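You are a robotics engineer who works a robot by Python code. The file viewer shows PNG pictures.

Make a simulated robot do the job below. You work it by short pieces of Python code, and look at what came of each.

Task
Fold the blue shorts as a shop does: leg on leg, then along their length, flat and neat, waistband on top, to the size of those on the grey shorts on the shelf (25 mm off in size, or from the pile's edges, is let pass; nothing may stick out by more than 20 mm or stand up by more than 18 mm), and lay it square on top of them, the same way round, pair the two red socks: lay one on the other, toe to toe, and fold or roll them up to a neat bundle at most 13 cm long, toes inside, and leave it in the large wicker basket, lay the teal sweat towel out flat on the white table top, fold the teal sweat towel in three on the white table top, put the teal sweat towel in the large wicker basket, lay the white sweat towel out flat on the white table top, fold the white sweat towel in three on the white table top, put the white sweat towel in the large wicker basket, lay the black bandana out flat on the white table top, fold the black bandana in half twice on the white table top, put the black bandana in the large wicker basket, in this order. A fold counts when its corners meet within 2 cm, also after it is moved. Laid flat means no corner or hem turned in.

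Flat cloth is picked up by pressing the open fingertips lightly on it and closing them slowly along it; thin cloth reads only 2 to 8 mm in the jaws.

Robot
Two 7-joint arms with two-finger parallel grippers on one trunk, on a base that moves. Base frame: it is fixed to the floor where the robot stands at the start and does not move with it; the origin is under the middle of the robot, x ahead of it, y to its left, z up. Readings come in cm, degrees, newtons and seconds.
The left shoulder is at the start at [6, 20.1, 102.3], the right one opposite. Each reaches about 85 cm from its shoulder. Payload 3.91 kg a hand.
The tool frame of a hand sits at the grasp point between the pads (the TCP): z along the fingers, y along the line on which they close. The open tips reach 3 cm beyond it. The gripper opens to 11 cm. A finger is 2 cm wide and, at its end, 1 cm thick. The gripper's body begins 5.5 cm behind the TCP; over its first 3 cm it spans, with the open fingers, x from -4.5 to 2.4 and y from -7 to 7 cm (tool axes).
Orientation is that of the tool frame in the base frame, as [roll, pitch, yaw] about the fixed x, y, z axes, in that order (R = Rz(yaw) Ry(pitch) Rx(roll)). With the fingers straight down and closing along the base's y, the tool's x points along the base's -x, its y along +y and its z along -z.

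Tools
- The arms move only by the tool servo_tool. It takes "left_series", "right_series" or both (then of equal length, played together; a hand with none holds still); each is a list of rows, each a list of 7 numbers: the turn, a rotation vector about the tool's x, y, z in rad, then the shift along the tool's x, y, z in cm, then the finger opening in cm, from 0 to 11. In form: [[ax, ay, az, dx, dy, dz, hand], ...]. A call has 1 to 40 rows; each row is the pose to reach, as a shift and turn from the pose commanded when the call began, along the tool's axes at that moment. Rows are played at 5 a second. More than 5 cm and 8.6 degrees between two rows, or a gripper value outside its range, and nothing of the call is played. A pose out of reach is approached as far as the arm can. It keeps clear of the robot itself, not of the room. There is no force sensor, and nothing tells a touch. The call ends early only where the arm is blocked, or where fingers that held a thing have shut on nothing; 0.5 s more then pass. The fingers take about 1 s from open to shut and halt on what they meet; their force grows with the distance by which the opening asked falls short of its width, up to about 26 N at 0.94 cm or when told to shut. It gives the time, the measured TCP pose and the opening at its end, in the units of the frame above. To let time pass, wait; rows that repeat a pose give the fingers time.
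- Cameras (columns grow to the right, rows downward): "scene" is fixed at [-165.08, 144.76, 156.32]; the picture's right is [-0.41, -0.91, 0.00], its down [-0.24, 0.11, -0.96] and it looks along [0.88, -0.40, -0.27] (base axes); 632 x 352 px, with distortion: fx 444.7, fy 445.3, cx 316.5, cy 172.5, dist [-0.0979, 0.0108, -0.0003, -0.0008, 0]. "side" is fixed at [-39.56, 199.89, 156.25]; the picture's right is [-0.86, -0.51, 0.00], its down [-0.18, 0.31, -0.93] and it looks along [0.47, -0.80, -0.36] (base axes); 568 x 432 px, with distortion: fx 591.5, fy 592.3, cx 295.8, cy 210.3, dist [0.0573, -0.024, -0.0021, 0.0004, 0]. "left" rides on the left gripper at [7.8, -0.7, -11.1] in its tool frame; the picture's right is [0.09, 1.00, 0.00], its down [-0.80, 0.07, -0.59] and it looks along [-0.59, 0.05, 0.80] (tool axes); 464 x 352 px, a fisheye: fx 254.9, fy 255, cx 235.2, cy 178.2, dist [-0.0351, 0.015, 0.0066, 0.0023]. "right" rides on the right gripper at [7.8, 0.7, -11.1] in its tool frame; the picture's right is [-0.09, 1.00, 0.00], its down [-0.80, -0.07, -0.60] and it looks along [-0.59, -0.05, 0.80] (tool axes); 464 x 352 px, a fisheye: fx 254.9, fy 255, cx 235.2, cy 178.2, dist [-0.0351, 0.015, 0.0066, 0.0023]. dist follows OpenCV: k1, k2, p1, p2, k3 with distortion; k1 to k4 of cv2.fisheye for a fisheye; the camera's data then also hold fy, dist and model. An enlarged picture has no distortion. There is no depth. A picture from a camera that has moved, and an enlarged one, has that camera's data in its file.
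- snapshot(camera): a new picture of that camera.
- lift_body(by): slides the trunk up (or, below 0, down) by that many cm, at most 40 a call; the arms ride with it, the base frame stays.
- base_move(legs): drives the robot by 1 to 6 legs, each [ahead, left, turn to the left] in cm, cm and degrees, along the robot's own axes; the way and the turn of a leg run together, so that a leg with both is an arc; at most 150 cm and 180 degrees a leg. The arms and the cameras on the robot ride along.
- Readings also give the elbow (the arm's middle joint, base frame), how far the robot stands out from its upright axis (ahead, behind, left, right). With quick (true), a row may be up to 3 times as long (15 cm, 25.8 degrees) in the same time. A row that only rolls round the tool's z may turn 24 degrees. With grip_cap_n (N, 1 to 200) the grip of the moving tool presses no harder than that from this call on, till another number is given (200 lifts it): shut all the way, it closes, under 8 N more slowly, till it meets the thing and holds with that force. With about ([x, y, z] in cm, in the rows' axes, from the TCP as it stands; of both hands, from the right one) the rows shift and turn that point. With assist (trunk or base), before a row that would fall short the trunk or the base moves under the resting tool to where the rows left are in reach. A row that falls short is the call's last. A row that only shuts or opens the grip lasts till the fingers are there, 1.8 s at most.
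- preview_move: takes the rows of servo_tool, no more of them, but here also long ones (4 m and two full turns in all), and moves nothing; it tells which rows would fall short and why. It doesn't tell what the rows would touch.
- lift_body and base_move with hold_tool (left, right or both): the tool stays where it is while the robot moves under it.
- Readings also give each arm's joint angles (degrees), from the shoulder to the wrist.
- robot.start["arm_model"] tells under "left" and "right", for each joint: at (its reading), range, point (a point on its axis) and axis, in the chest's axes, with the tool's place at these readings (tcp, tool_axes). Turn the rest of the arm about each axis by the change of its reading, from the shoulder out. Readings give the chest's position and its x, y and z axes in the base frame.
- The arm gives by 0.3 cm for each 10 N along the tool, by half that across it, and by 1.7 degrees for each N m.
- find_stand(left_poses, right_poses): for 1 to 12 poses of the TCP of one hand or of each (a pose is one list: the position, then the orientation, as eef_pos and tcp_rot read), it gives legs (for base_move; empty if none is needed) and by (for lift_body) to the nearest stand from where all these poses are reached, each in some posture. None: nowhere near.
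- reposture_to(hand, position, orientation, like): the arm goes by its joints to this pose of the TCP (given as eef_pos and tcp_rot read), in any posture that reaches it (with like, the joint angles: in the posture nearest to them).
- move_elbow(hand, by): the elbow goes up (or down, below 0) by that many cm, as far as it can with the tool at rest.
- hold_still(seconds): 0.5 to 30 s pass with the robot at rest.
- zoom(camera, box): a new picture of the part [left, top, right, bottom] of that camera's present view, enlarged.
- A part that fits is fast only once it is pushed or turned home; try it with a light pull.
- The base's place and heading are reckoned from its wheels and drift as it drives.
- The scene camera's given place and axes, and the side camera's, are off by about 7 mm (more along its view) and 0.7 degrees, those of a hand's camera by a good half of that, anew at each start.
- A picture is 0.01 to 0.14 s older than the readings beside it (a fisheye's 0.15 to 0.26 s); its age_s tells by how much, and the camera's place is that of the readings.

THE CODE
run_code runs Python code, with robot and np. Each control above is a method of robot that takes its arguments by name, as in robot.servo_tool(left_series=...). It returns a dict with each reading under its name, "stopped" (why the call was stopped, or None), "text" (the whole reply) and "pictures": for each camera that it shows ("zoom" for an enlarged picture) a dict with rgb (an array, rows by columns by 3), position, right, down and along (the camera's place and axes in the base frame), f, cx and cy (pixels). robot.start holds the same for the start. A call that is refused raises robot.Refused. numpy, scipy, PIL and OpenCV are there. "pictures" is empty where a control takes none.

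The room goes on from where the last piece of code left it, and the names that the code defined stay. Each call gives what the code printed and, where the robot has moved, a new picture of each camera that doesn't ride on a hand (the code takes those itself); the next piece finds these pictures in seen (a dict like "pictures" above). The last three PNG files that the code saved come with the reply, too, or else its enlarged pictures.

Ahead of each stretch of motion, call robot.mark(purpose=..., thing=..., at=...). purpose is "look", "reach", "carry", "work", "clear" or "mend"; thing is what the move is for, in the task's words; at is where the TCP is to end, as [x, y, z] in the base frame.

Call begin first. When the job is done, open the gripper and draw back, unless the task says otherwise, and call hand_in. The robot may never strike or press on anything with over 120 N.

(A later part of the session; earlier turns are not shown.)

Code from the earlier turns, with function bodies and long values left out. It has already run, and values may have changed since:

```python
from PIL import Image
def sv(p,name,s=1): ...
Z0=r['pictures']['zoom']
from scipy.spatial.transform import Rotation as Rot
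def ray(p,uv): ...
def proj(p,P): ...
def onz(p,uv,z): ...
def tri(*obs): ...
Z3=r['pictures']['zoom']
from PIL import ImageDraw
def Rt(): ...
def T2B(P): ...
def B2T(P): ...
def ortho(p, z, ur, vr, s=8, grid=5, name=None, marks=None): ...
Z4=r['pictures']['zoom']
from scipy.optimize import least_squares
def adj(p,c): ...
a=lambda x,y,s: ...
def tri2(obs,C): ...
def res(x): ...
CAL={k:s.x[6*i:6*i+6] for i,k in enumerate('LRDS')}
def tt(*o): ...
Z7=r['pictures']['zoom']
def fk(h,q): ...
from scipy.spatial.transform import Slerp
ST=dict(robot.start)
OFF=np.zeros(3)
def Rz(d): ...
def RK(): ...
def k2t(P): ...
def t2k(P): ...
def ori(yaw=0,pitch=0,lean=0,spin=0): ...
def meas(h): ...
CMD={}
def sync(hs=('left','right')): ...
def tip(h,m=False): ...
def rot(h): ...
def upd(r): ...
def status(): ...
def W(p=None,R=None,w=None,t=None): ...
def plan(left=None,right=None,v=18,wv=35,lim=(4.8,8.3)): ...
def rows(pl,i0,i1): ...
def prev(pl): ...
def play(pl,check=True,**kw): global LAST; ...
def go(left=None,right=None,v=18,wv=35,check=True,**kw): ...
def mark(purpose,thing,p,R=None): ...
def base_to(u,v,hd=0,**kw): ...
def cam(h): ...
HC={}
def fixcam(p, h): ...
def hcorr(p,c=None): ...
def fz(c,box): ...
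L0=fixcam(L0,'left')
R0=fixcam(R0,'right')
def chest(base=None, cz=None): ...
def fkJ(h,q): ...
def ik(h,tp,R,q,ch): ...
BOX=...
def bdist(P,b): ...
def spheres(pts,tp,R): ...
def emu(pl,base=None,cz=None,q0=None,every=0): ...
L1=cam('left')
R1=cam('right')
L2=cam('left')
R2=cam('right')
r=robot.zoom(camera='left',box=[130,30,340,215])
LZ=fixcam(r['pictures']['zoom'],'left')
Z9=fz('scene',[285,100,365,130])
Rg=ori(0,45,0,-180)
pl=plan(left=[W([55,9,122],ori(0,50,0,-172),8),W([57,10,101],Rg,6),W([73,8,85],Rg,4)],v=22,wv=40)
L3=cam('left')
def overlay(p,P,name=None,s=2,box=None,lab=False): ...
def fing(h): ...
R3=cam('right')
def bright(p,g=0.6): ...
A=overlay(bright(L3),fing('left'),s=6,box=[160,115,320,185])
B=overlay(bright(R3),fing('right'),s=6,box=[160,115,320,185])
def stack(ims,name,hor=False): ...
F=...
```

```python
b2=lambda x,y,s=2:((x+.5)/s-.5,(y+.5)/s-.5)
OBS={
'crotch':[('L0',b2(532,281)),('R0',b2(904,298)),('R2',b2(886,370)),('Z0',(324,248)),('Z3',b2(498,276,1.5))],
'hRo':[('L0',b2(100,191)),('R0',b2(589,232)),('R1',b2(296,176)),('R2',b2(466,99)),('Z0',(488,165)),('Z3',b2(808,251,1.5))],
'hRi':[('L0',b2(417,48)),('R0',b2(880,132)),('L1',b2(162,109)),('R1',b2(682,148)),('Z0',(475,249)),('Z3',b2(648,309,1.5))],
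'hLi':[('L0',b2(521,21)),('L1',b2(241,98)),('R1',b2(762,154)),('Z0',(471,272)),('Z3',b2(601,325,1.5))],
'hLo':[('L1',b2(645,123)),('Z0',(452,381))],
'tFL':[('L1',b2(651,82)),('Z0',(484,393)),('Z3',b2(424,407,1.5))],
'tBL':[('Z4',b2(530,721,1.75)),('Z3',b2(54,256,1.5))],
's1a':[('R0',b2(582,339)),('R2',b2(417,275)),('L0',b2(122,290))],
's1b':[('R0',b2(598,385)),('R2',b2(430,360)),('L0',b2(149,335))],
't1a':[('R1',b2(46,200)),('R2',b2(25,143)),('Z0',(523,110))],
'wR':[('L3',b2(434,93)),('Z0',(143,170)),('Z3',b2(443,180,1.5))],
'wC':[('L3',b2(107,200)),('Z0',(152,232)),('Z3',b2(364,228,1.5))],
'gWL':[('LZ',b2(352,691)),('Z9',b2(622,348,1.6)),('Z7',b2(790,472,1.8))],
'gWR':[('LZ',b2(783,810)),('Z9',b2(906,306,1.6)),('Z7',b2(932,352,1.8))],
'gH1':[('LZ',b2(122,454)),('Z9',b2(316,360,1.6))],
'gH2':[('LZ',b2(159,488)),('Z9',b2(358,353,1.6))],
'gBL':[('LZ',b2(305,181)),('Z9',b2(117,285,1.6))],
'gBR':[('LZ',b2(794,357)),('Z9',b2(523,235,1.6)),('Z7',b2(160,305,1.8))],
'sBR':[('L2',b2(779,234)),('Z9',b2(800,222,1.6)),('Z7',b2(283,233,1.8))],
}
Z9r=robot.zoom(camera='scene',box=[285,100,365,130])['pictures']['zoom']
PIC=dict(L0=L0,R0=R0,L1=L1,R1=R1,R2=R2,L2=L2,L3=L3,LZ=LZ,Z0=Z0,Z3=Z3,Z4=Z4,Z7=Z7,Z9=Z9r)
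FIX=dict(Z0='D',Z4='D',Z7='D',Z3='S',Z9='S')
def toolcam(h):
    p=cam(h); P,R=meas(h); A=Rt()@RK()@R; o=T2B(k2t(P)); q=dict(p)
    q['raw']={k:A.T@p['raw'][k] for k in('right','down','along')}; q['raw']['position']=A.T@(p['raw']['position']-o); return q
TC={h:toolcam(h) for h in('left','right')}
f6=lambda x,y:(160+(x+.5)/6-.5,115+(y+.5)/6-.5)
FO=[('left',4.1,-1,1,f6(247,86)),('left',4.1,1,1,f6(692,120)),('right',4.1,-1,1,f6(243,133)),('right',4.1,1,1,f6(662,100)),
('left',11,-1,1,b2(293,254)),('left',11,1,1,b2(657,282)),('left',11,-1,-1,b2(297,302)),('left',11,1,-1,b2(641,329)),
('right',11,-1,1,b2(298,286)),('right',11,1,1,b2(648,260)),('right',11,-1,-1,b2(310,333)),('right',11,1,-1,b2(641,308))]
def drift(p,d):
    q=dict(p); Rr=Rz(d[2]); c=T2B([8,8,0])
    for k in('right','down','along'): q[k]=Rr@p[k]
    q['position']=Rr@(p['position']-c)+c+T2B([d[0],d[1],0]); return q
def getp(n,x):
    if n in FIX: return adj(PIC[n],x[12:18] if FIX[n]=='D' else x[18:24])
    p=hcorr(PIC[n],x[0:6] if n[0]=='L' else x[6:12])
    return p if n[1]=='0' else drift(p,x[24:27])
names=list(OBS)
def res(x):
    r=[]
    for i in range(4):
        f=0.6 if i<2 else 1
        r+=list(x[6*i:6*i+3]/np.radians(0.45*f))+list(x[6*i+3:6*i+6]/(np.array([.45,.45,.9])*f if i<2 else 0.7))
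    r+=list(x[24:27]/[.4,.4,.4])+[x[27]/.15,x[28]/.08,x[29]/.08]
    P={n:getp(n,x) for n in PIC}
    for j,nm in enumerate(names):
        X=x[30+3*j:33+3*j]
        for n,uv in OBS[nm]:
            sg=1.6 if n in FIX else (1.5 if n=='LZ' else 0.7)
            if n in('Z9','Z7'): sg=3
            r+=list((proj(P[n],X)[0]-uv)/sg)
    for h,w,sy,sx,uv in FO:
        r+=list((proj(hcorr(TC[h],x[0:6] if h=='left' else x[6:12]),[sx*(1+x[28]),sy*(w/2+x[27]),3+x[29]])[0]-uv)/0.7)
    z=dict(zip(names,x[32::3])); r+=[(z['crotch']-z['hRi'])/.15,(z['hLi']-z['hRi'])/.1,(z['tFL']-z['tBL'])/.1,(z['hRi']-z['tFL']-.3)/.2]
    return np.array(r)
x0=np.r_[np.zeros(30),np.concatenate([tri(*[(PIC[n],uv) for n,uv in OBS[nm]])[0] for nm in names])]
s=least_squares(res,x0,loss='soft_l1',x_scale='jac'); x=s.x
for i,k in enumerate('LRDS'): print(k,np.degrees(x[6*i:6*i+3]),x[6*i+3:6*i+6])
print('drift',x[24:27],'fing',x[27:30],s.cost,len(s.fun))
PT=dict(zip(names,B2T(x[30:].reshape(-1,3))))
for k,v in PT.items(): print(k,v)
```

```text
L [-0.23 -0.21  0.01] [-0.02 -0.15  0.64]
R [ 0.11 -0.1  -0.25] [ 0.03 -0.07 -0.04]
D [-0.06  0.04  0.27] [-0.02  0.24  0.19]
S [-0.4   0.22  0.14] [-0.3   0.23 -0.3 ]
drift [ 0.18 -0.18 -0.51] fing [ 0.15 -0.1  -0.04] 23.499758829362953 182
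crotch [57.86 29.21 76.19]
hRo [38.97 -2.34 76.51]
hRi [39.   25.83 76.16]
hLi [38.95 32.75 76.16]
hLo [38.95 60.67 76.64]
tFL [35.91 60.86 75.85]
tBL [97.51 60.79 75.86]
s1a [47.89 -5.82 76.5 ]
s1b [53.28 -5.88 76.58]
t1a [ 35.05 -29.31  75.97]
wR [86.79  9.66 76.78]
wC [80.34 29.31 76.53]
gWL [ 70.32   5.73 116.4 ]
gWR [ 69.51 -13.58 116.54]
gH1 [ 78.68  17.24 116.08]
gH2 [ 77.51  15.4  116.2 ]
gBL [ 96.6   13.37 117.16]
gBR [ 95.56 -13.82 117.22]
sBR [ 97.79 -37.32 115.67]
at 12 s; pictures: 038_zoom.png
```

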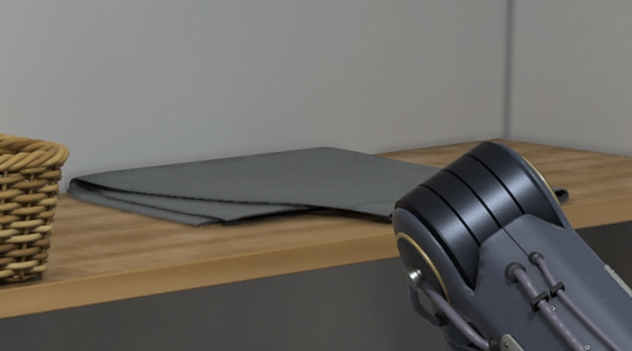

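```python
HC['left']=x[0:6].copy(); HC['right']=x[6:12].copy(); CAL['D']=x[12:18].copy(); CAL['S']=x[18:24].copy()
c=np.array([8,8,0.]); OFF[:2]=(c-Rz(x[26])@c)[:2]+x[24:26]; OFF[2]=x[26]
BOX['shelf']=([67,-37,113],[98,250,115.8]); BOX['table']=([35.8,-37,72],[98,250,75.9])
status()
def emu2(keys,q0=None,verbose=True,cz=None):
    # keys: list of (base, {hand:(tip,R)})
    q={h:np.array(ST[h+'_joint angles'] if q0 is None else q0[h],float) for h in keys[0][1]}
    for k0,k1 in zip(keys[:-1],keys[1:]):
        mn={}; aa=99; me=0
        for f in np.linspace(0,1,9)[1:]:
            ch=chest(np.array(k0[0])*(1-f)+np.array(k1[0])*f,cz); S=[];E=[]
            for h in q:
                tp=np.array(k0[1][h][0])*(1-f)+np.array(k1[1][h][0])*f; R=Slerp([0,1],Rot.from_matrix([k0[1][h][1],k1[1][h][1]]))(f).as_matrix()
                q[h],e,pts=ik(h,tp,R,q[h],ch); s=spheres(pts,tp,R); S.append(s); me=max(me,e); E.append(pts[3].round(0))
                for k,b in BOX.items(): mn[k]=min(mn.get(k,99),round(float((bdist(s[:,:3],b)-s[:,3]).min()),1))
            if len(S)==2: aa=min(aa,(np.linalg.norm(S[0][:,None,:3]-S[1][None,:,:3],axis=2)-S[0][:,None,3]-S[1][None,:,3]).min())
        if verbose: print(' ',k1[0],'aa',round(aa,1),'err',round(me,1),{k:v for k,v in mn.items() if v<8},*E,*[v.round(0) for v in q.values()])
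    return q
cur=lambda:{h:(tip(h),rot(h)) for h in CMD}
for bv,hd,pr,ln in[(34,0,0,0),(45,0,0,0),(55,0,0,0),(55,0,25,0),(60,-15,20,0),(45,0,30,0)]:
    print(bv,hd,pr,ln)
    Rr=ori(0,pr,0)
    emu2([([8,8,0],cur()),([8,8,0],dict(left=([82,10,77],Rg),right=([43,-1,76],Rr))),([8,8,0],dict(left=([82,16,86],Rg),right=([43,8.5,94],Rr))),
      ([8,bv,hd],dict(left=([82,42,86],Rg),right=([43,34.5,94],Rr))),([8,bv,hd],dict(left=([82,50,78],ori(0,45,15,180)),right=([43,63,77],ori(0,pr,ln))))])
```

```text
t 11.8 base [8.25 7.52] -0.11 chest z 102.33
  left tip [73.01  7.21 85.03] dev [-0.17 -0.03  0.03] 0.3 w 4.1 elbow [ 41.92  27.17 121.3 ] q [-13.9, 58.6, 15.1, 87.6, -104.1, 39.9, -80.3]
  right tip [43.97 -2.55 86.05] dev [-0.12 -0.05  0.05] 0.36 w 4.1 elbow [ 28.06 -16.44 132.8 ] q [-26.0, 27.8, -5.0, 120.5, -24.6, 41.9, 41.5]
34 0 0 0
  [8, 8, 0] aa 6.2 err 0.0 {'table': 4.9} [ 46.  26. 112.] [ 35. -10. 128.] [  -8.   75.   13.   64. -102.   32.  -92.] [-27.  46. -11. 123. -31.  22.  49.]
  [8, 8, 0] aa 7.6 err 0.0 {'shelf': 4.0, 'table': 6.0} [ 44.  32. 118.] [ 27. -12. 134.] [  -3.   61.   16.   71.  -92.   32. -105.] [-40.  29.   1. 107. -18.  59.  52.]
  [8, 34, 0] aa 7.6 err 0.0 {'shelf': 4.0, 'basket': 6.4} [ 44.  58. 118.] [ 27.  14. 134.] [  -3.   61.   16.   71.  -92.   32. -105.] [-40.  29.   1. 107. -18.  59.  52.]
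  [8, 34, 0] aa -2.2 err 0.0 {'shelf': 4.7, 'table': 4.8, 'basket': 7.0} [ 44.  65. 114.] [ 33.  38. 116.] [  13.   65.   16.   73. -108.   10.  -90.] [-56.  82.   3.  57. -16.  60.  67.]
45 0 0 0
  [8, 8, 0] aa 6.2 err 0.0 {'table': 4.9} [ 46.  26. 112.] [ 35. -10. 128.] [  -8.   75.   13.   64. -102.   32.  -92.] [-27.  46. -11. 123. -31.  22.  49.]
  [8, 8, 0] aa 7.6 err 0.0 {'shelf': 4.0, 'table': 6.0} [ 44.  32. 118.] [ 27. -12. 134.] [  -3.   61.   16.   71.  -92.   32. -105.] [-40.  29.   1. 107. -18.  59.  52.]
  [8, 45, 0] aa 7.8 err 0.0 {'shelf': 4.0, 'basket': 6.6} [ 45.  62. 116.] [ 22.  18. 134.] [ -14.   71.   18.   60.  -89.   41. -105.] [-29.  17.  -3. 117. -20.  57.  39.]
  [8, 45, 0] aa -0.6 err 0.0 {'shelf': 5.0, 'table': 4.8, 'basket': 7.3} [ 46.  69. 113.] [ 34.  43. 123.] [   0.   70.   15.   70. -110.   18.  -79.] [-50.  68.   1.  85. -19.  45.  66.]
55 0 0 0
  [8, 8, 0] aa 6.2 err 0.0 {'table': 4.9} [ 46.  26. 112.] [ 35. -10. 128.] [  -8.   75.   13.   64. -102.   32.  -92.] [-27.  46. -11. 123. -31.  22.  49.]
  [8, 8, 0] aa 7.6 err 0.0 {'shelf': 4.0, 'table': 6.0} [ 44.  32. 118.] [ 27. -12. 134.] [  -3.   61.   16.   71.  -92.   32. -105.] [-40.  29.   1. 107. -18.  59.  52.]
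  [8, 55, 0] aa 7.9 err 0.0 {'shelf': 4.0, 'basket': 6.9} [ 45.  64. 111.] [ 19.  25. 134.] [ -24.   83.   22.   40.  -84.   48. -112.] [-18.   8.  -9. 119. -22.  57.  22.]
  [8, 55, 0] aa 0.3 err 0.0 {'shelf': 5.5, 'table': 4.8} [ 46.  72. 111.] [ 35.  47. 126.] [ -11.   77.   15.   61. -100.   24.  -83.] [-44.  58.  -3. 103. -22.  35.  62.]
55 0 25 0
  [8, 8, 0] aa 6.7 err 0.0 {'table': 4.9} [ 46.  26. 112.] [ 23.  12. 124.] [  -8.   75.   13.   64. -102.   32.  -92.] [-73.  69. -50. 139. -36. -25.  79.]
  [8, 8, 0] aa 10.3 err 0.0 {'shelf': 4.0, 'table': 6.0} [ 44.  32. 118.] [ 18.  -9. 136.] [  -3.   61.   16.   71.  -92.   32. -105.] [-74.  26. -27. 123. -35.  37.  74.]
  [8, 55, 0] aa 11.5 err 0.0 {'shelf': 4.0, 'basket': 6.9} [ 45.  64. 111.] [ 12.  20. 132.] [ -24.   83.   22.   40.  -84.   48. -112.] [-61.  -8. -45. 139. -53.  38.  51.]
  [8, 55, 0] aa 0.1 err 0.0 {'shelf': 5.5, 'table': 4.8} [ 46.  72. 111.] [ 21.  57. 127.] [ -11.   77.   15.   61. -100.   24.  -83.] [-76.  64. -27. 116. -44.  11. 101.]
60 -15 20 0
  [8, 8, 0] aa 6.6 err 0.0 {'table': 4.9} [ 46.  26. 112.] [ 26.   7. 127.] [  -8.   75.   13.   64. -102.   32.  -92.] [-65.  61. -45. 136. -41. -16.  77.]
  [8, 8, 0] aa 10.3 err 0.0 {'shelf': 4.0, 'table': 6.0} [ 44.  32. 118.] [ 20. -11. 136.] [  -3.   61.   16.   71.  -92.   32. -105.] [-64.  25. -18. 120. -32.  41.  69.]
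  [8, 60, -15] aa 11.1 err 0.0 {'shelf': 3.8, 'basket': 6.1} [ 48.  65. 114.] [ 10.  30. 135.] [ -15.   74.   17.   51.  -86.   49. -100.] [-37.   9. -24. 125. -27.  34.  16.]
  [8, 60, -15] aa 2.0 err 0.0 {'shelf': 4.6, 'table': 4.8, 'basket': 7.1} [ 50.  72. 114.] [ 22.  57. 127.] [  -3.   69.   10.   71. -112.   26.  -63.] [-73.  62. -21. 113. -27.  11.  70.]
45 0 30 0
  [8, 8, 0] aa 6.6 err 0.0 {'table': 4.9} [ 46.  26. 112.] [ 20.  15. 121.] [  -8.   75.   13.   64. -102.   32.  -92.] [-79.  77. -52. 142. -29. -32.  81.]
  [8, 8, 0] aa 9.3 err 0.0 {'shelf': 4.0, 'table': 6.0} [ 44.  32. 118.] [ 15.  -7. 136.] [  -3.   61.   16.   71.  -92.   32. -105.] [-86.  29. -39. 126. -36.  31.  78.]
  [8, 45, 0] aa 10.9 err 0.0 {'shelf': 4.0, 'basket': 6.6} [ 45.  62. 116.] [ 14.  19. 136.] [ -14.   71.   18.   60.  -89.   41. -105.] [-87.  11. -53. 138. -52.  30.  75.]
  [8, 45, 0] aa -4.5 err 0.0 {'shelf': 5.0, 'table': 4.8, 'basket': 7.3} [ 46.  69. 113.] [ 18.  51. 123.] [   0.   70.   15.   70. -110.   18.  -79.] [-83.  72. -25.  99. -30.  22.  96.]
at 12 s; pictures: none, as the robot has not moved
```

```python
def swivel(h,q,tp,R,ch,dz):
    q=np.array(q,float); q,e,pts=ik(h,tp,R,q,ch); z1=pts[3][2]+dz
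    for _ in range(200):
        if abs(pts[3][2]-z1)<0.3: break
        J=fkJ(h,q)[3]; n=np.linalg.svd(J)[2][-1]
        za=fk(h,q+n*0.5)[2][3][2]-fk(h,q-n*0.5)[2][3][2]
        q,e,pts=ik(h,tp,R,q+n*np.sign(za)*np.sign(z1-pts[3][2])*1.5,ch)
    return q
for dz in(0,-5,-9):
  qL=swivel('left',ST['left_joint angles'],tip('left'),Rg,chest(),dz)
  for bv,hd,pr,ln,cz in[(45,0,0,0,None),(52,-10,0,0,None),(60,-20,0,0,None),(60,-20,0,15,None),(52,-10,0,0,113)]:
    print(dz,bv,hd,pr,ln,cz,end=' ')
    Rr=ori(0,pr,0)
    ks=[([8,8,0],cur()),([8,8,0],dict(left=([82,10,77],Rg),right=([43,-1,76],Rr))),([8,8,0],dict(left=([82,16,86],Rg),right=([43,8.5,94],Rr))),
      ([6,bv,hd],dict(left=([82,42,86],Rg),right=([43,34.5,94],Rr))),([6,bv,hd],dict(left=([82,50,78],ori(0,45,25,180)),right=([43,62,77],ori(0,pr,ln))))]
    q=emu2(ks[:-1],q0=dict(left=qL,right=ST['right_joint angles']),verbose=False,cz=cz); emu2(ks[-2:],q0=q,cz=cz)
```

```text
0 45 0 0 0 None   [6, 45, 0] aa -0.8 err 0.0 {'shelf': 5.3, 'table': 3.6, 'basket': 7.9} [ 44.  71. 111.] [ 33.  42. 122.] [   5.   73.   18.   65. -104.   10.  -85.] [-48.  68.   0.  83. -19.  46.  63.]
0 52 -10 0 0 None   [6, 52, -10] aa 2.5 err 0.0 {'shelf': 4.9, 'table': 3.6, 'basket': 7.3} [ 47.  74. 112.] [ 31.  44. 123.] [   9.   69.   19.   71. -126.   16.  -58.] [-49.  66.   1.  89. -21.  43.  57.]
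0 60 -20 0 0 None   [6, 60, -20] aa 4.4 err 0.0 {'shelf': 4.6, 'table': 3.6, 'basket': 7.0} [ 50.  75. 113.] [ 29.  47. 124.] [  10.   66.   15.   74. -130.   21.  -46.] [-47.  64.   2.  93. -23.  41.  48.]
0 60 -20 0 15 None   [6, 60, -20] aa 0.2 err 0.0 {'shelf': 4.6, 'table': 3.6, 'basket': 7.0} [ 50.  75. 113.] [ 29.  52. 122.] [  10.   66.   15.   74. -130.   21.  -46.] [-55.  70.  -1.  84. -28.  56.  56.]
0 52 -10 0 0 113   [6, 52, -10] aa 3.4 err 0.0 {'shelf': 3.8, 'table': 3.6, 'basket': 6.0} [ 49.  74. 114.] [ 34.  48. 127.] [  14.   84.   22.   62. -148.   17.  -46.] [-47.  80.  -1.  84. -24.  32.  59.]
-5 45 0 0 0 None   [6, 45, 0] aa -0.1 err 0.0 {'shelf': 5.6, 'table': 3.6} [ 44.  75. 106.] [ 33.  42. 122.] [  15.   78.   39.   65. -109.   21.  -97.] [-48.  68.   0.  83. -19.  46.  63.]
-5 52 -10 0 0 None   [6, 52, -10] aa 3.3 err 0.0 {'shelf': 5.3, 'table': 3.6, 'basket': 7.9} [ 48.  78. 108.] [ 31.  44. 123.] [  19.   74.   37.   72. -124.   25.  -76.] [-49.  66.   1.  89. -21.  43.  57.]
-5 60 -20 0 0 None   [6, 60, -20] aa 5.6 err 0.0 {'shelf': 5.0, 'table': 3.6, 'basket': 7.5} [ 51.  80. 109.] [ 29.  47. 124.] [  20.   71.   34.   74. -129.   30.  -63.] [-47.  64.   2.  93. -23.  41.  48.]
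-5 60 -20 0 15 None   [6, 60, -20] aa 1.2 err 0.0 {'shelf': 5.0, 'table': 3.6, 'basket': 7.5} [ 51.  80. 109.] [ 29.  52. 122.] [  20.   71.   34.   74. -129.   30.  -63.] [-55.  70.  -1.  84. -28.  56.  56.]
-5 52 -10 0 0 113   [6, 52, -10] aa 3.4 err 0.0 {'shelf': 4.2, 'table': 3.6, 'basket': 6.5} [ 48.  77. 110.] [ 34.  48. 127.] [  20.   87.   35.   62. -142.   22.  -64.] [-47.  80.  -1.  84. -24.  32.  59.]
-9 45 0 0 0 None   [6, 45, 0] aa 0.5 err 0.0 {'shelf': 5.9, 'table': 3.6} [ 43.  77. 103.] [ 33.  42. 122.] [  20.   83.   51.   65. -114.   28. -103.] [-48.  68.   0.  83. -19.  46.  63.]
-9 52 -10 0 0 None   [6, 52, -10] aa 3.8 err 0.0 {'shelf': 5.6, 'table': 3.6} [ 48.  80. 104.] [ 31.  44. 123.] [  24.   79.   49.   72. -126.   32.  -85.] [-49.  66.   1.  89. -21.  43.  57.]
-9 60 -20 0 0 None   [6, 60, -20] aa 6.4 err 0.0 {'shelf': 5.5, 'table': 3.6} [ 52.  82. 105.] [ 29.  47. 124.] [  27.   76.   47.   74. -131.   37.  -73.] [-47.  64.   2.  93. -23.  41.  48.]
-9 60 -20 0 15 None   [6, 60, -20] aa 1.4 err 0.0 {'shelf': 5.5, 'table': 3.6} [ 52.  82. 105.] [ 29.  52. 122.] [  27.   76.   47.   74. -131.   37.  -73.] [-55.  70.  -1.  84. -28.  56.  56.]
-9 52 -10 0 0 113   [6, 52, -10] aa 3.3 err 0.0 {'shelf': 4.7, 'table': 3.6, 'basket': 7.2} [ 48.  78. 108.] [ 34.  48. 127.] [  24.   91.   44.   62. -141.   25.  -75.] [-47.  80.  -1.  84. -24.  32.  59.]
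at 12 s; pictures: none, as the robot has not moved
```

```python
L3=cam('left'); R3=cam('right')
stack([ortho(bright(L3),76.5,(68,92),(-8,36),s=20,grid=2),ortho(bright(R3),76.4,(34,58),(-14,30),s=20,grid=2)],'o1.png')
Za=fz('side',[200,195,400,310])
ortho(Za,76.3,(32,92),(-8,66),s=12,name='o2.png')
```

```text
at 12 s; pictures: o1.png, o2.png
```

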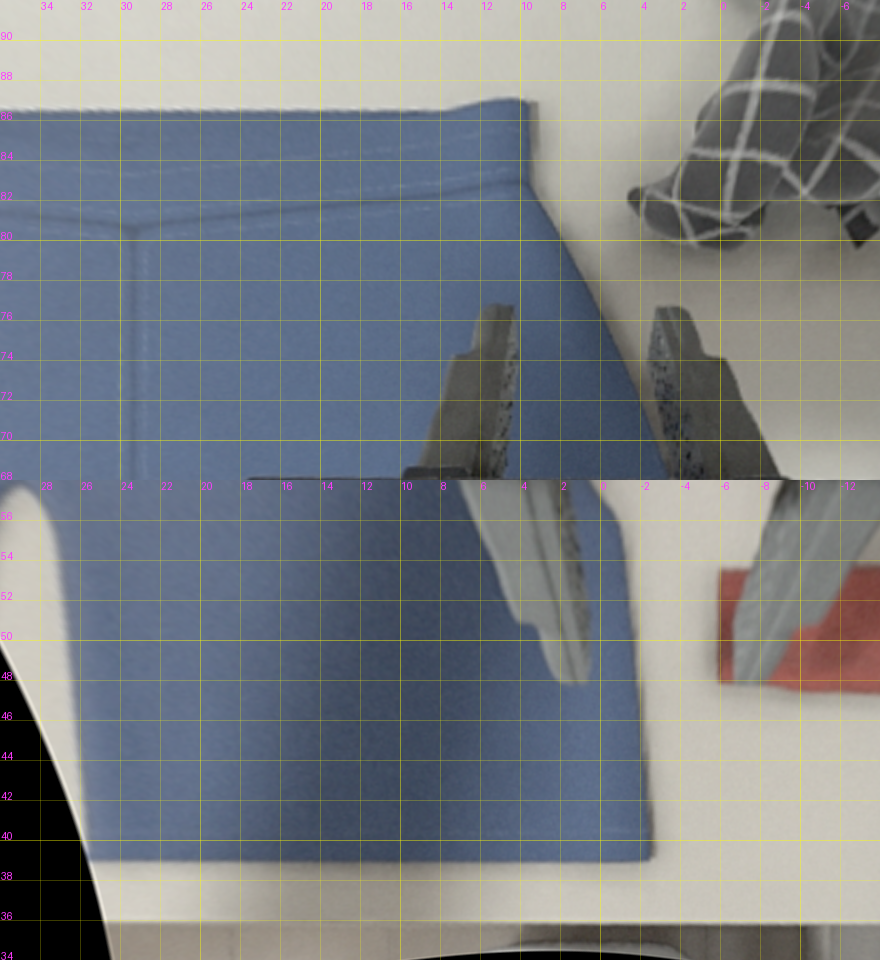

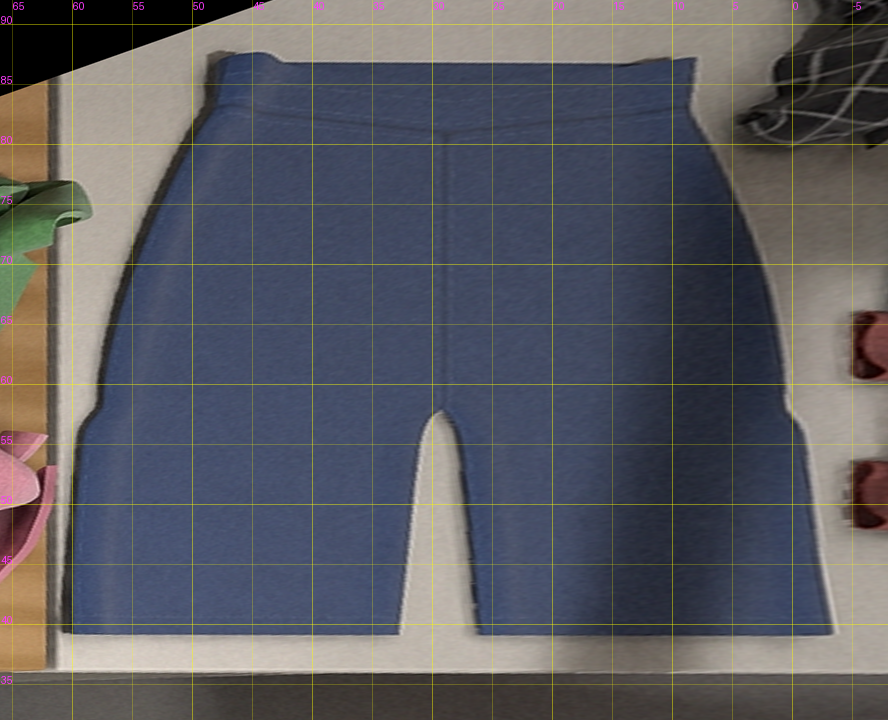

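```python
Rv=ori()
mark('reach','blue shorts',[83.5,10.7,76.5],Rg)
go(left=[W([82,10.5,80],Rg),W([83.5,10.7,77.3],Rg,t=0.5)],right=[W([43.1,-1.0,80],Rv),W([43,-1.0,76.6],Rv,t=0.5)],v=12)
print(tip('left',1)-tip('left'),tip('right',1)-tip('right'))
def touch(hs,step=0.25,n=6,thr=0.11):
    d0={h:(tip(h,1)-tip(h))[2] for h in hs}; act=list(hs)
    for i in range(n):
        go(**{h:[W(tip(h)-[0,0,step])] for h in act},check=False)
        for h in list(act):
            d=(tip(h,1)-tip(h)); print(h,'cmd z',tip(h)[2].round(2),'dev',d)
            if d[2]-d0[h]>thr: act.remove(h)
        if not act: break
touch(['left','right'],n=4)
status()
```

```text
[-0.13  0.    0.08] [-0.07 -0.07  0.06]
left cmd z 77.05 dev [-0.12  0.04  0.08]
right cmd z 76.35 dev [-0.16 -0.09  0.05]
left cmd z 76.8 dev [-0.12 -0.01  0.2 ]
right cmd z 76.1 dev [-0.15 -0.03  0.13]
right cmd z 75.85 dev [-0.15 -0.05  0.34]
t 15.4 base [8.25 7.52] -0.11 chest z 102.31
  left tip [83.36 10.68 77.  ] dev [-0.14 -0.02  0.2 ] 0.1 w 4.12 elbow [ 46.39  26.56 111.6 ] q [-7.3, 75.7, 12.8, 61.4, -100.0, 30.5, -95.3]
  right tip [42.85 -1.05 76.19] dev [-0.15 -0.05  0.34] 0.37 w 4.1 elbow [ 34.99 -10.17 128.6 ] q [-28.3, 45.1, -10.8, 123.1, -30.3, 22.0, 49.4]
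at 15 s; pictures: scene, side
```

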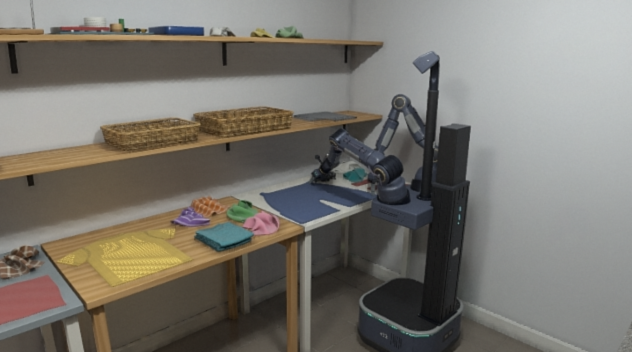

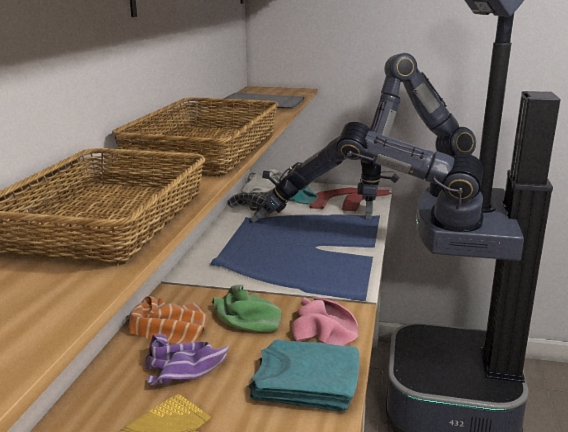

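```python
def hz(h,box=(150,95,330,215)):
    return fixcam(robot.zoom(camera=h,box=list(box))['pictures']['zoom'],h)
def im(p,s=1,g=0.7):
    I=Image.fromarray(bright(p,g)['rgb']); return I.resize((int(I.width*s),int(I.height*s)),Image.LANCZOS) if s!=1 else I
A=[im(hz('left')),im(hz('right'))]
mark('work','blue shorts',[83.5,10.7,76.5],Rg)
go(left=[W(w=0,t=1.4),W(t=0.2)],right=[W(tip('right')+[0,0,0.08],w=0,t=1.4),W(t=0.2)],check=False); status()
B=[im(hz('left')),im(hz('right'))]
def grid(rowsI,name):
    w=max(sum(i.width for i in r) for r in rowsI); h=sum(max(i.height for i in r) for r in rowsI); I=Image.new('RGB',(w,h)); y=0
    for r in rowsI:
        x_=0
        for i in r: I.paste(i,(x_,y)); x_+=i.width
        y+=max(i.height for i in r)
    I.save(name)
grid([A,B],'o1.png')
sv(fz('side',[230,180,400,260]),'o2.png',1.6)
```

```text
t 23.6 base [8.25 7.52] -0.11 chest z 102.3
  left tip [83.35 10.69 77.11] dev [-0.15 -0.01  0.31] 0.34 w 0.86 elbow [ 46.35  26.47 111.7 ] q [-7.5, 75.6, 12.7, 61.3, -99.6, 30.8, -95.3]
  right tip [42.94 -1.02 76.2 ] dev [-0.06 -0.02  0.27] 0.17 w 0.34 elbow [ 34.94 -10.04 128.6 ] q [-28.6, 45.2, -10.9, 122.9, -30.4, 22.2, 49.4]
at 24 s; pictures: scene, side, o1.png, o2.png
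```

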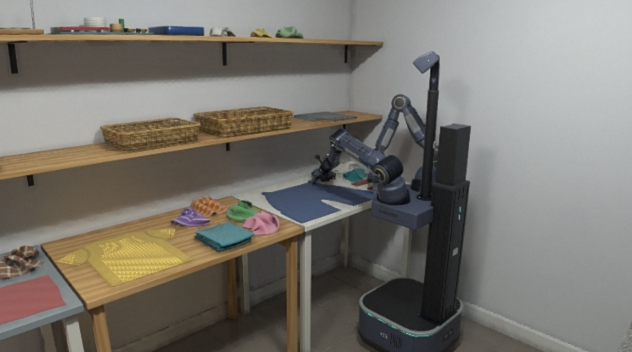

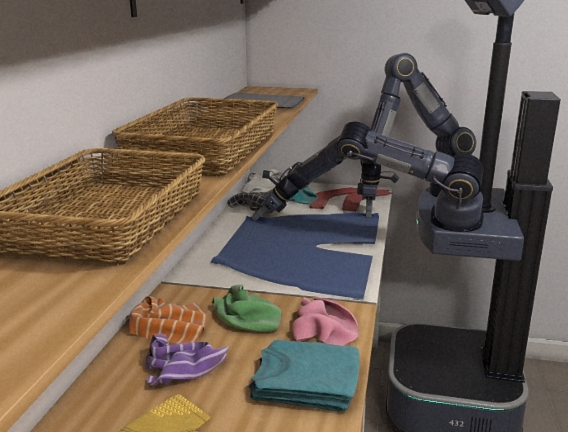

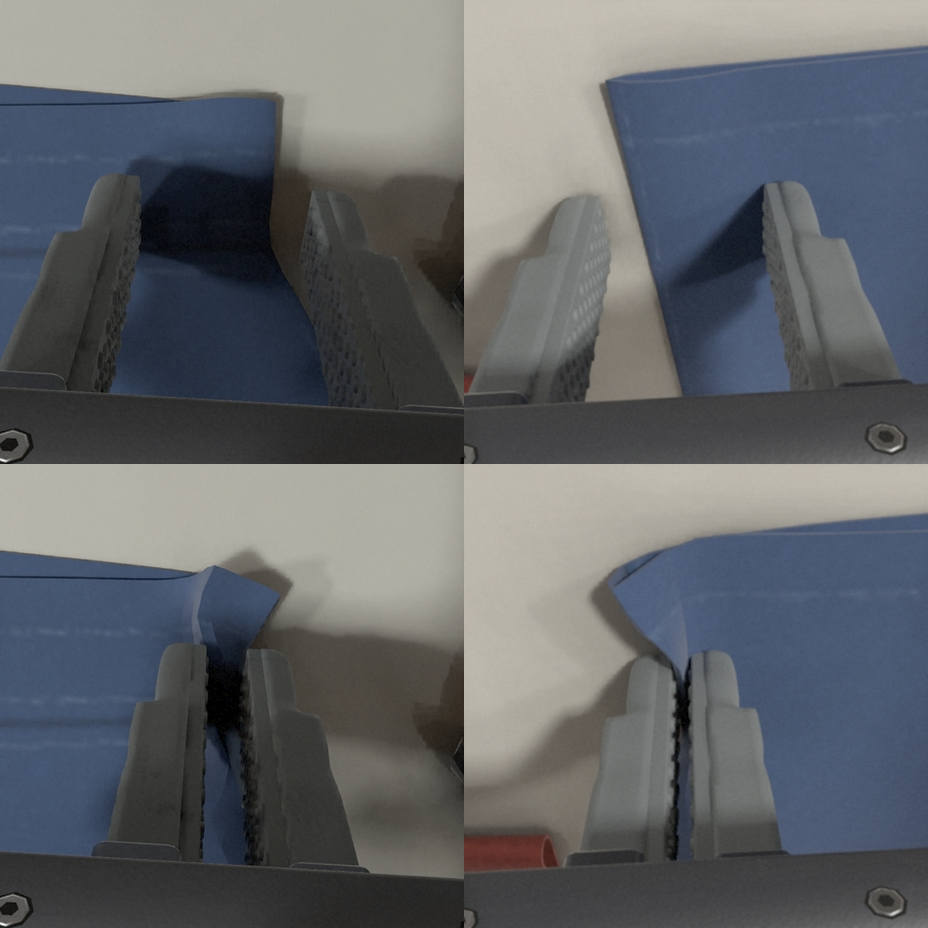

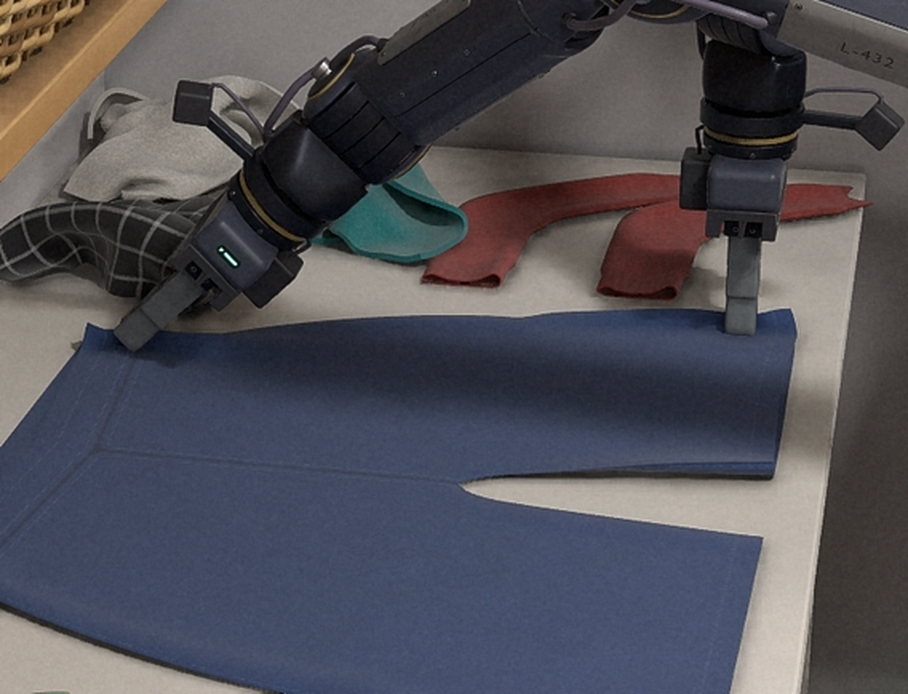

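```python
Za=fz('side',[200,195,400,310])
ortho(Za,76.3,(32,92),(-8,66),s=10,name='o2.png')
mark('work','blue shorts',[82.5,15,86],Rg)
pl=plan(left=[W([83.3,11.2,80]),W([82.8,15.5,86])],right=[W([43.1,0,82]),W([43.4,8,93])],v=14)
emu(pl); play(pl); status()
sv(fz('side',[200,140,410,310]),'o1.png',1.6)
```

```text
left rows 10 q [  -3.   62.   17.   69.  -90.   32. -108.] elbow [ 44.  31. 118.] wrist [ 66.  16. 103.] err 0.02 {'shelf': 3.7, 'table': 5.1, 'basket': 14.5}
right rows 10 q [-39.  30.   0. 107. -19.  57.  52.] elbow [ 27. -13. 133.] wrist [ 43.   8. 117.] err 0.02 {'table': 8.6}
arm-arm 8.0
t 26.8 base [8.25 7.52] -0.11 chest z 102.3
  left tip [82.68 15.45 86.08] dev [-0.12 -0.05  0.08] 0.3 w 0.82 elbow [ 43.72  31.41 117.9 ] q [-3.3, 61.9, 17.2, 69.7, -90.8, 32.7, -107.2]
  right tip [43.29  7.9  93.03] dev [-0.11 -0.1   0.03] 0.09 w 0.28 elbow [ 26.71 -12.63 133.6 ] q [-39.9, 29.7, -0.2, 107.7, -18.3, 57.0, 51.5]
at 27 s; pictures: scene, side, o2.png, o1.png
```

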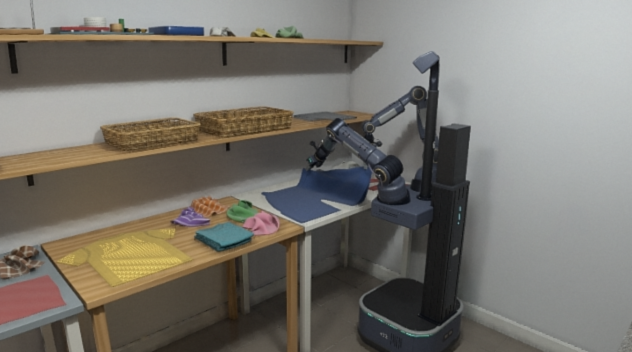

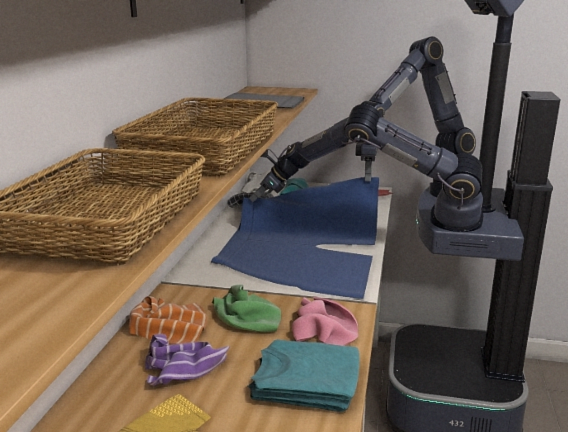

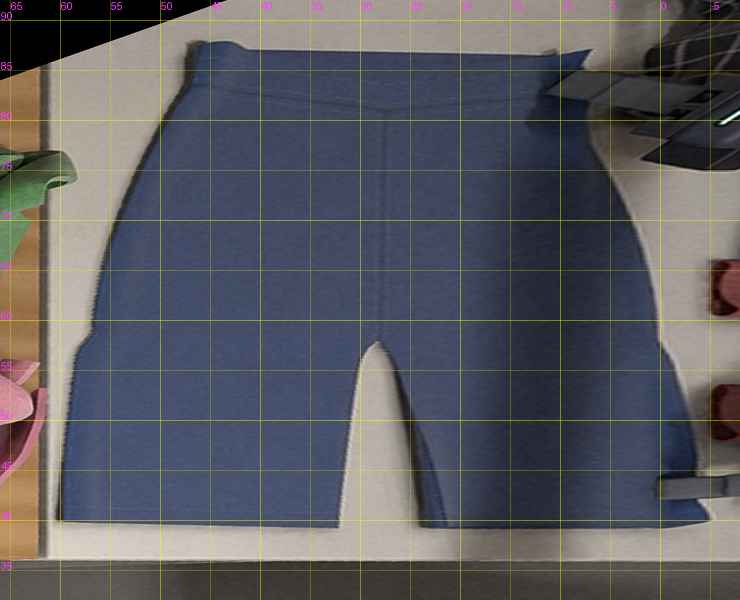

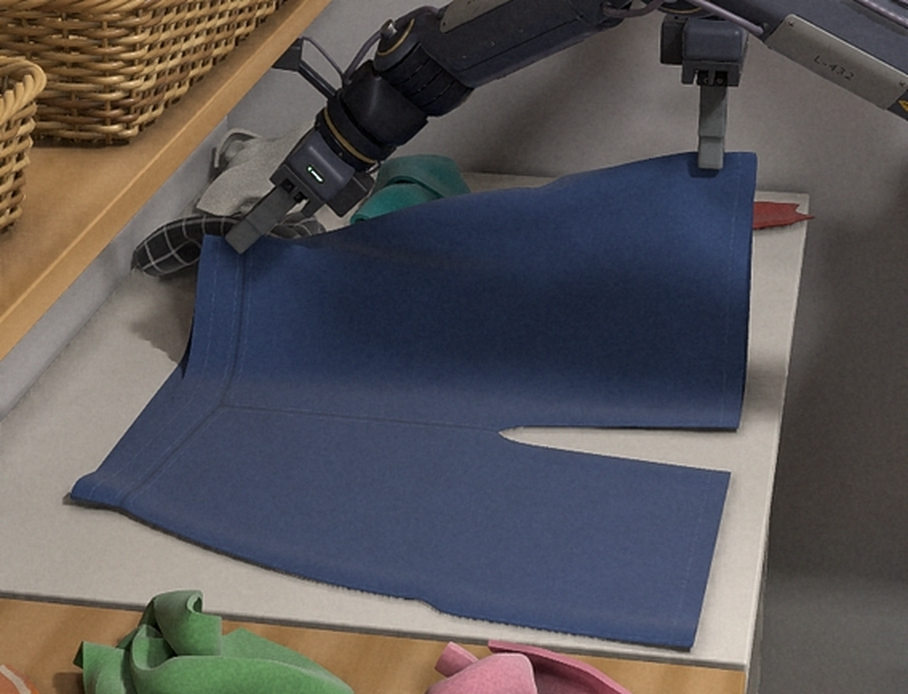

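```python
mark('work','blue shorts',[82.5,39,86],Rg)
r=base_to(8,31,0); status()
sv(fz('side',[200,140,410,310]),'o1.png',1.6)
for b in([4,60,-22],[5,56,-20],[3,62,-25]):
    q=emu2([([8,31,0],cur()),(b,cur()),(b,dict(left=([83,47,78],ori(0,45,20,180)),right=([43.5,60,77],ori(0,0,0))))])
```

```text
t 28.9 base [ 7.55 30.96] -0.11 chest z 102.3
  left tip [82.47 38.75 86.06] dev [0. 0. 0.] 0.0 w 0.82 elbow [ 43.42  54.58 117.9 ] q [-3.5, 62.0, 16.9, 69.7, -91.2, 32.7, -106.8]
  right tip [43.05 31.13 93.03] dev [0. 0. 0.] 0.0 w 0.28 elbow [ 26.5   10.51 133.6 ] q [-39.9, 29.7, -0.2, 107.7, -18.3, 57.0, 51.6]
  [4, 60, -22] aa 8.6 err 0.0 {'shelf': 3.8, 'basket': 6.1} [ 46.  61. 111.] [ 16.  28. 131.] [ -10.   78.   17.   36.  -82.   51. -110.] [-17.  32.  -1.  94. -22.  62.   6.]
  [4, 60, -22] aa 2.2 err 0.0 {'shelf': 5.2, 'table': 4.2, 'basket': 7.8} [ 49.  70. 112.] [ 28.  46. 123.] [   4.   70.    9.   63. -105.   20.  -68.] [-46.  65.   1.  88. -22.  43.  42.]
  [5, 56, -20] aa 8.5 err 0.0 {'shelf': 3.7, 'basket': 6.0} [ 47.  61. 113.] [ 17.  25. 132.] [  -8.   73.   16.   48.  -84.   48. -104.] [-21.  29.  -0.  99. -22.  60.  12.]
  [5, 56, -20] aa 2.6 err 0.0 {'shelf': 4.7, 'table': 4.2, 'basket': 7.1} [ 49.  70. 113.] [ 29.  44. 123.] [   7.   67.   10.   69. -114.   20.  -61.] [-48.  67.   2.  87. -21.  44.  47.]
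  [3, 62, -25] aa 8.6 err 0.0 {'shelf': 3.8, 'basket': 6.1} [ 46.  61. 109.] [ 15.  30. 130.] [  -8.   80.   18.   31.  -80.   53. -112.] [-17.  35.   1.  88. -22.  64.   3.]
  [3, 62, -25] aa 2.0 err 0.0 {'shelf': 5.4, 'table': 4.2} [ 48.  70. 112.] [ 26.  46. 123.] [   6.   71.    9.   60. -102.   21.  -70.] [-45.  66.   2.  86. -22.  45.  39.]
at 29 s; pictures: scene, side, o1.png
```

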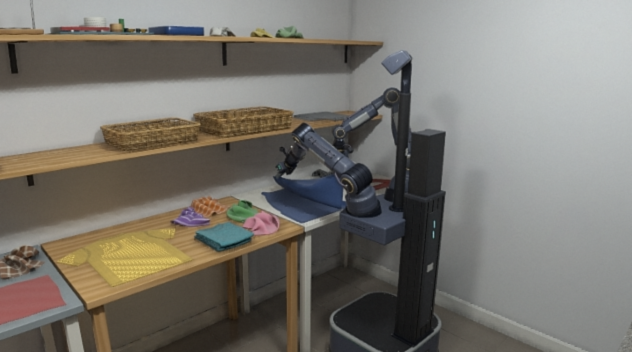

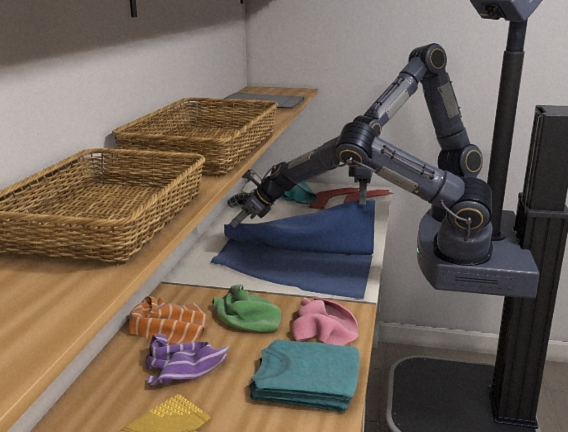

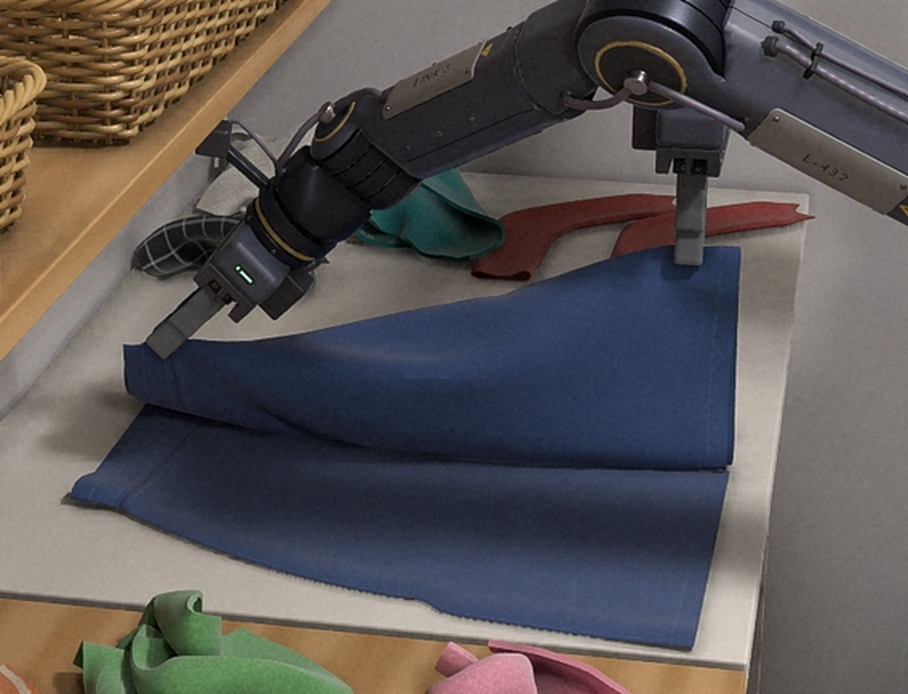

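```python
Rl2=ori(0,45,20,180)
pl=plan(left=[W([83.3,46,79],Rl2)],right=[W([43.5,59.5,78.5],Rv)],v=14)
print(prev(pl))
mark('work','blue shorts',tip('left'),Rg)
r=base_to(5,56,-20,hold_tool='both'); print(r['text']); status()
pl=plan(left=[W([83.3,46,79],Rl2)],right=[W([43.5,59.5,78.5],Rv)],v=14)
emu(pl); print(prev(pl))
L4=cam('left'); R4=cam('right')
stack([im(L4,1.5),im(R4,1.5)],'o1.png',hor=True)
```

```text
every row is in reach
t: 35.5
left_eef_pos: [61.51, 63.39, 88.17]
left_tcp_rot: [-179.3, -45.1, 19.7]
left_width: 0.82
left_joint angles: [-8.7, 71.5, 14.8, 50.3, -84.2, 47.9, -102.9]
left_elbow: [22.6, 73.0, 114.1]
right_eef_pos: [29.06, 43.48, 96.0]
right_tcp_rot: [-180.0, -0.2, -160.1]
right_width: 0.28
right_joint angles: [-20.9, 28.6, -0.4, 100.4, -21.6, 60.2, 13.2]
right_elbow: [6.1, 28.8, 132.2]
trunk travel left (down, up): [-46.7, 12.3]
robot x, y, heading: [-14.92, 53.96, 0.2]
stands out: [80.0, 29.0, 29.0, 32.0]
chest position: [-14.78, 53.58, 102.3]
chest axes: [[1.0, 0.0034, -0.0027], [-0.0034, 1.0, 0.0002], [0.0027, -0.0002, 1.0]]
t 35.5 base [ 5.04 55.65] -20.31 chest z 102.3
  left tip [82.05 37.72 86.05] dev [0. 0. 0.] 0.0 w 0.82 elbow [ 46.85  60.34 114.1 ] q [-8.7, 71.5, 14.8, 50.3, -84.2, 47.9, -102.9]
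  right tip [42.55 30.43 93.  ] dev [0. 0. 0.] 0.0 w 0.28 elbow [ 15.91  24.73 132.2 ] q [-20.9, 28.6, -0.4, 100.4, -21.6, 60.2, 13.2]
left rows 14 q [   6.   66.   10.   68. -110.   19.  -64.] elbow [ 49.  69. 114.] wrist [67. 52. 95.] err 0.05 {'shelf': 4.3, 'table': 5.2, 'basket': 6.8}
right rows 14 q [-49.  65.   3.  87. -21.  46.  47.] elbow [ 28.  43. 124.] wrist [ 43.  59. 102.] err 0.05 {'table': 10.3}
arm-arm 1.9
every row is in reach
at 36 s; pictures: scene, side, o1.png
```

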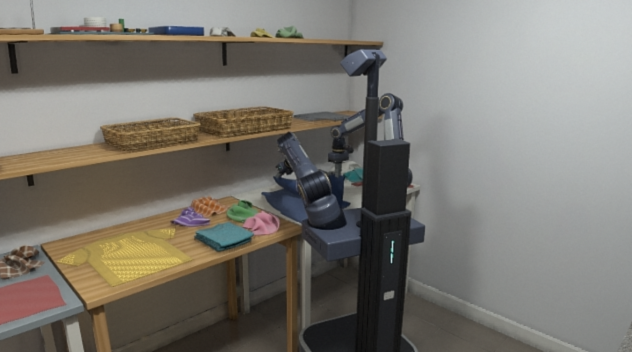

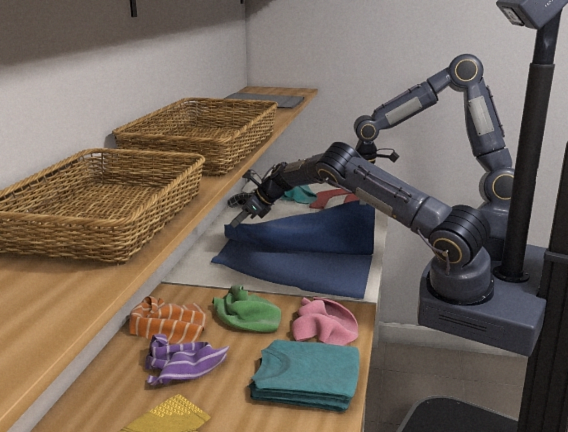

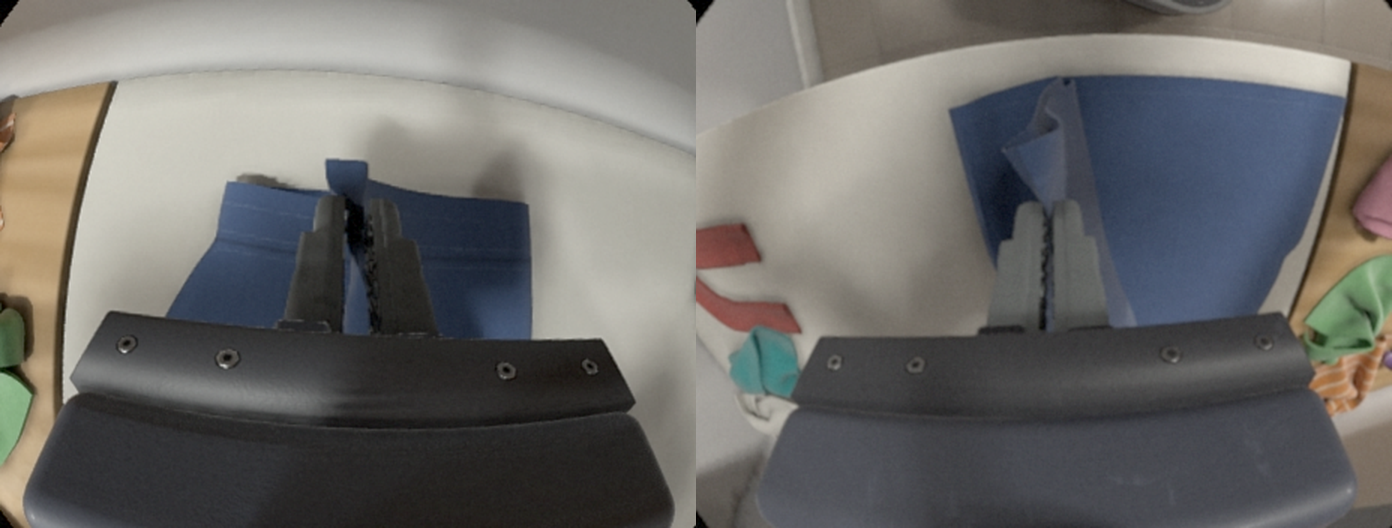

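```python
ZT=76.0
from scipy.ndimage import map_coordinates, gaussian_filter1d
def samp(p,P):
    q=proj(p,T2B(P.reshape(-1,3))); g=p['rgb'].astype(float).mean(2)
    return map_coordinates(g,[q[:,1],q[:,0]],order=1,cval=np.nan).reshape(P.shape[:-1])
def edge(p,axis,val,others,sign,z=None,rng=2.0):
    # axis 0: edge at u=val along v; axis 1: edge at v=val along u. sign: brightness slope along the axis
    z=ZT if z is None else z; d=np.arange(-rng,rng,0.05); out=[]
    for o in others:
        P=np.zeros((5,len(d),3)); P[...,axis]=val+d; P[...,1-axis]=o+np.linspace(-.5,.5,5)[:,None]; P[...,2]=z
        g=gaussian_filter1d(samp(p,P).mean(0),2,order=1)*sign
        if np.isnan(g).any(): continue
        out.append((o,val+d[np.argmax(g)],g.max()))
    return np.array(out)
print('ref'); print(edge(R3,0,35.9,[-20,-10,0,10,20],1).T); print(edge(drift(hcorr(L1),x[24:27]),1,60.9,[37,60,64,68],-1).T);print(edge(drift(hcorr(L1),x[24:27]),0,35.9,[20,30,40,50,58],1).T)
print('now'); print(edge(R4,0,35.9,[5,10,20,30,40,50,58],1).T); print(edge(R4,1,60.9,[37,38,58,62,66],-1).T); print(edge(L4,1,60.9,[76,80,85,90,94],-1).T)
stack([ortho(bright(L4),76.5,(72,100),(16,66),s=18,grid=2),ortho(bright(R4),76.4,(33,60),(16,66),s=18,grid=2)],'o1.png')
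```

```text
ref
[[-20.   -10.    20.  ]
 [ 35.8   35.8   35.9 ]
 [ 13.88  19.4    7.46]]
[[37.   60.   64.   68.  ]
 [60.65 60.7  60.75 60.75]
 [23.35 19.15 18.39 17.57]]
[[20.   30.   40.   50.   58.  ]
 [35.95 35.9  35.9  35.85 35.85]
 [13.87 25.26 20.42 17.64 18.71]]
now
[[ 5.   10.   20.   30.   40.   50.   58.  ]
 [35.05 35.15 35.25 35.35 35.5  35.6  35.7 ]
 [ 1.6   7.64 12.12  9.61 10.55 11.08 10.94]]
[[37.   38.   58.   62.   66.  ]
 [59.95 59.95 59.65 59.6  59.55]
 [13.   12.66  6.69  6.54  6.57]]
[[76.   80.   85.   90.   94.  ]
 [59.85 59.8  59.75 59.65 59.6 ]
 [20.25 20.07 20.12 20.36 18.99]]
at 36 s; pictures: o1.png
```

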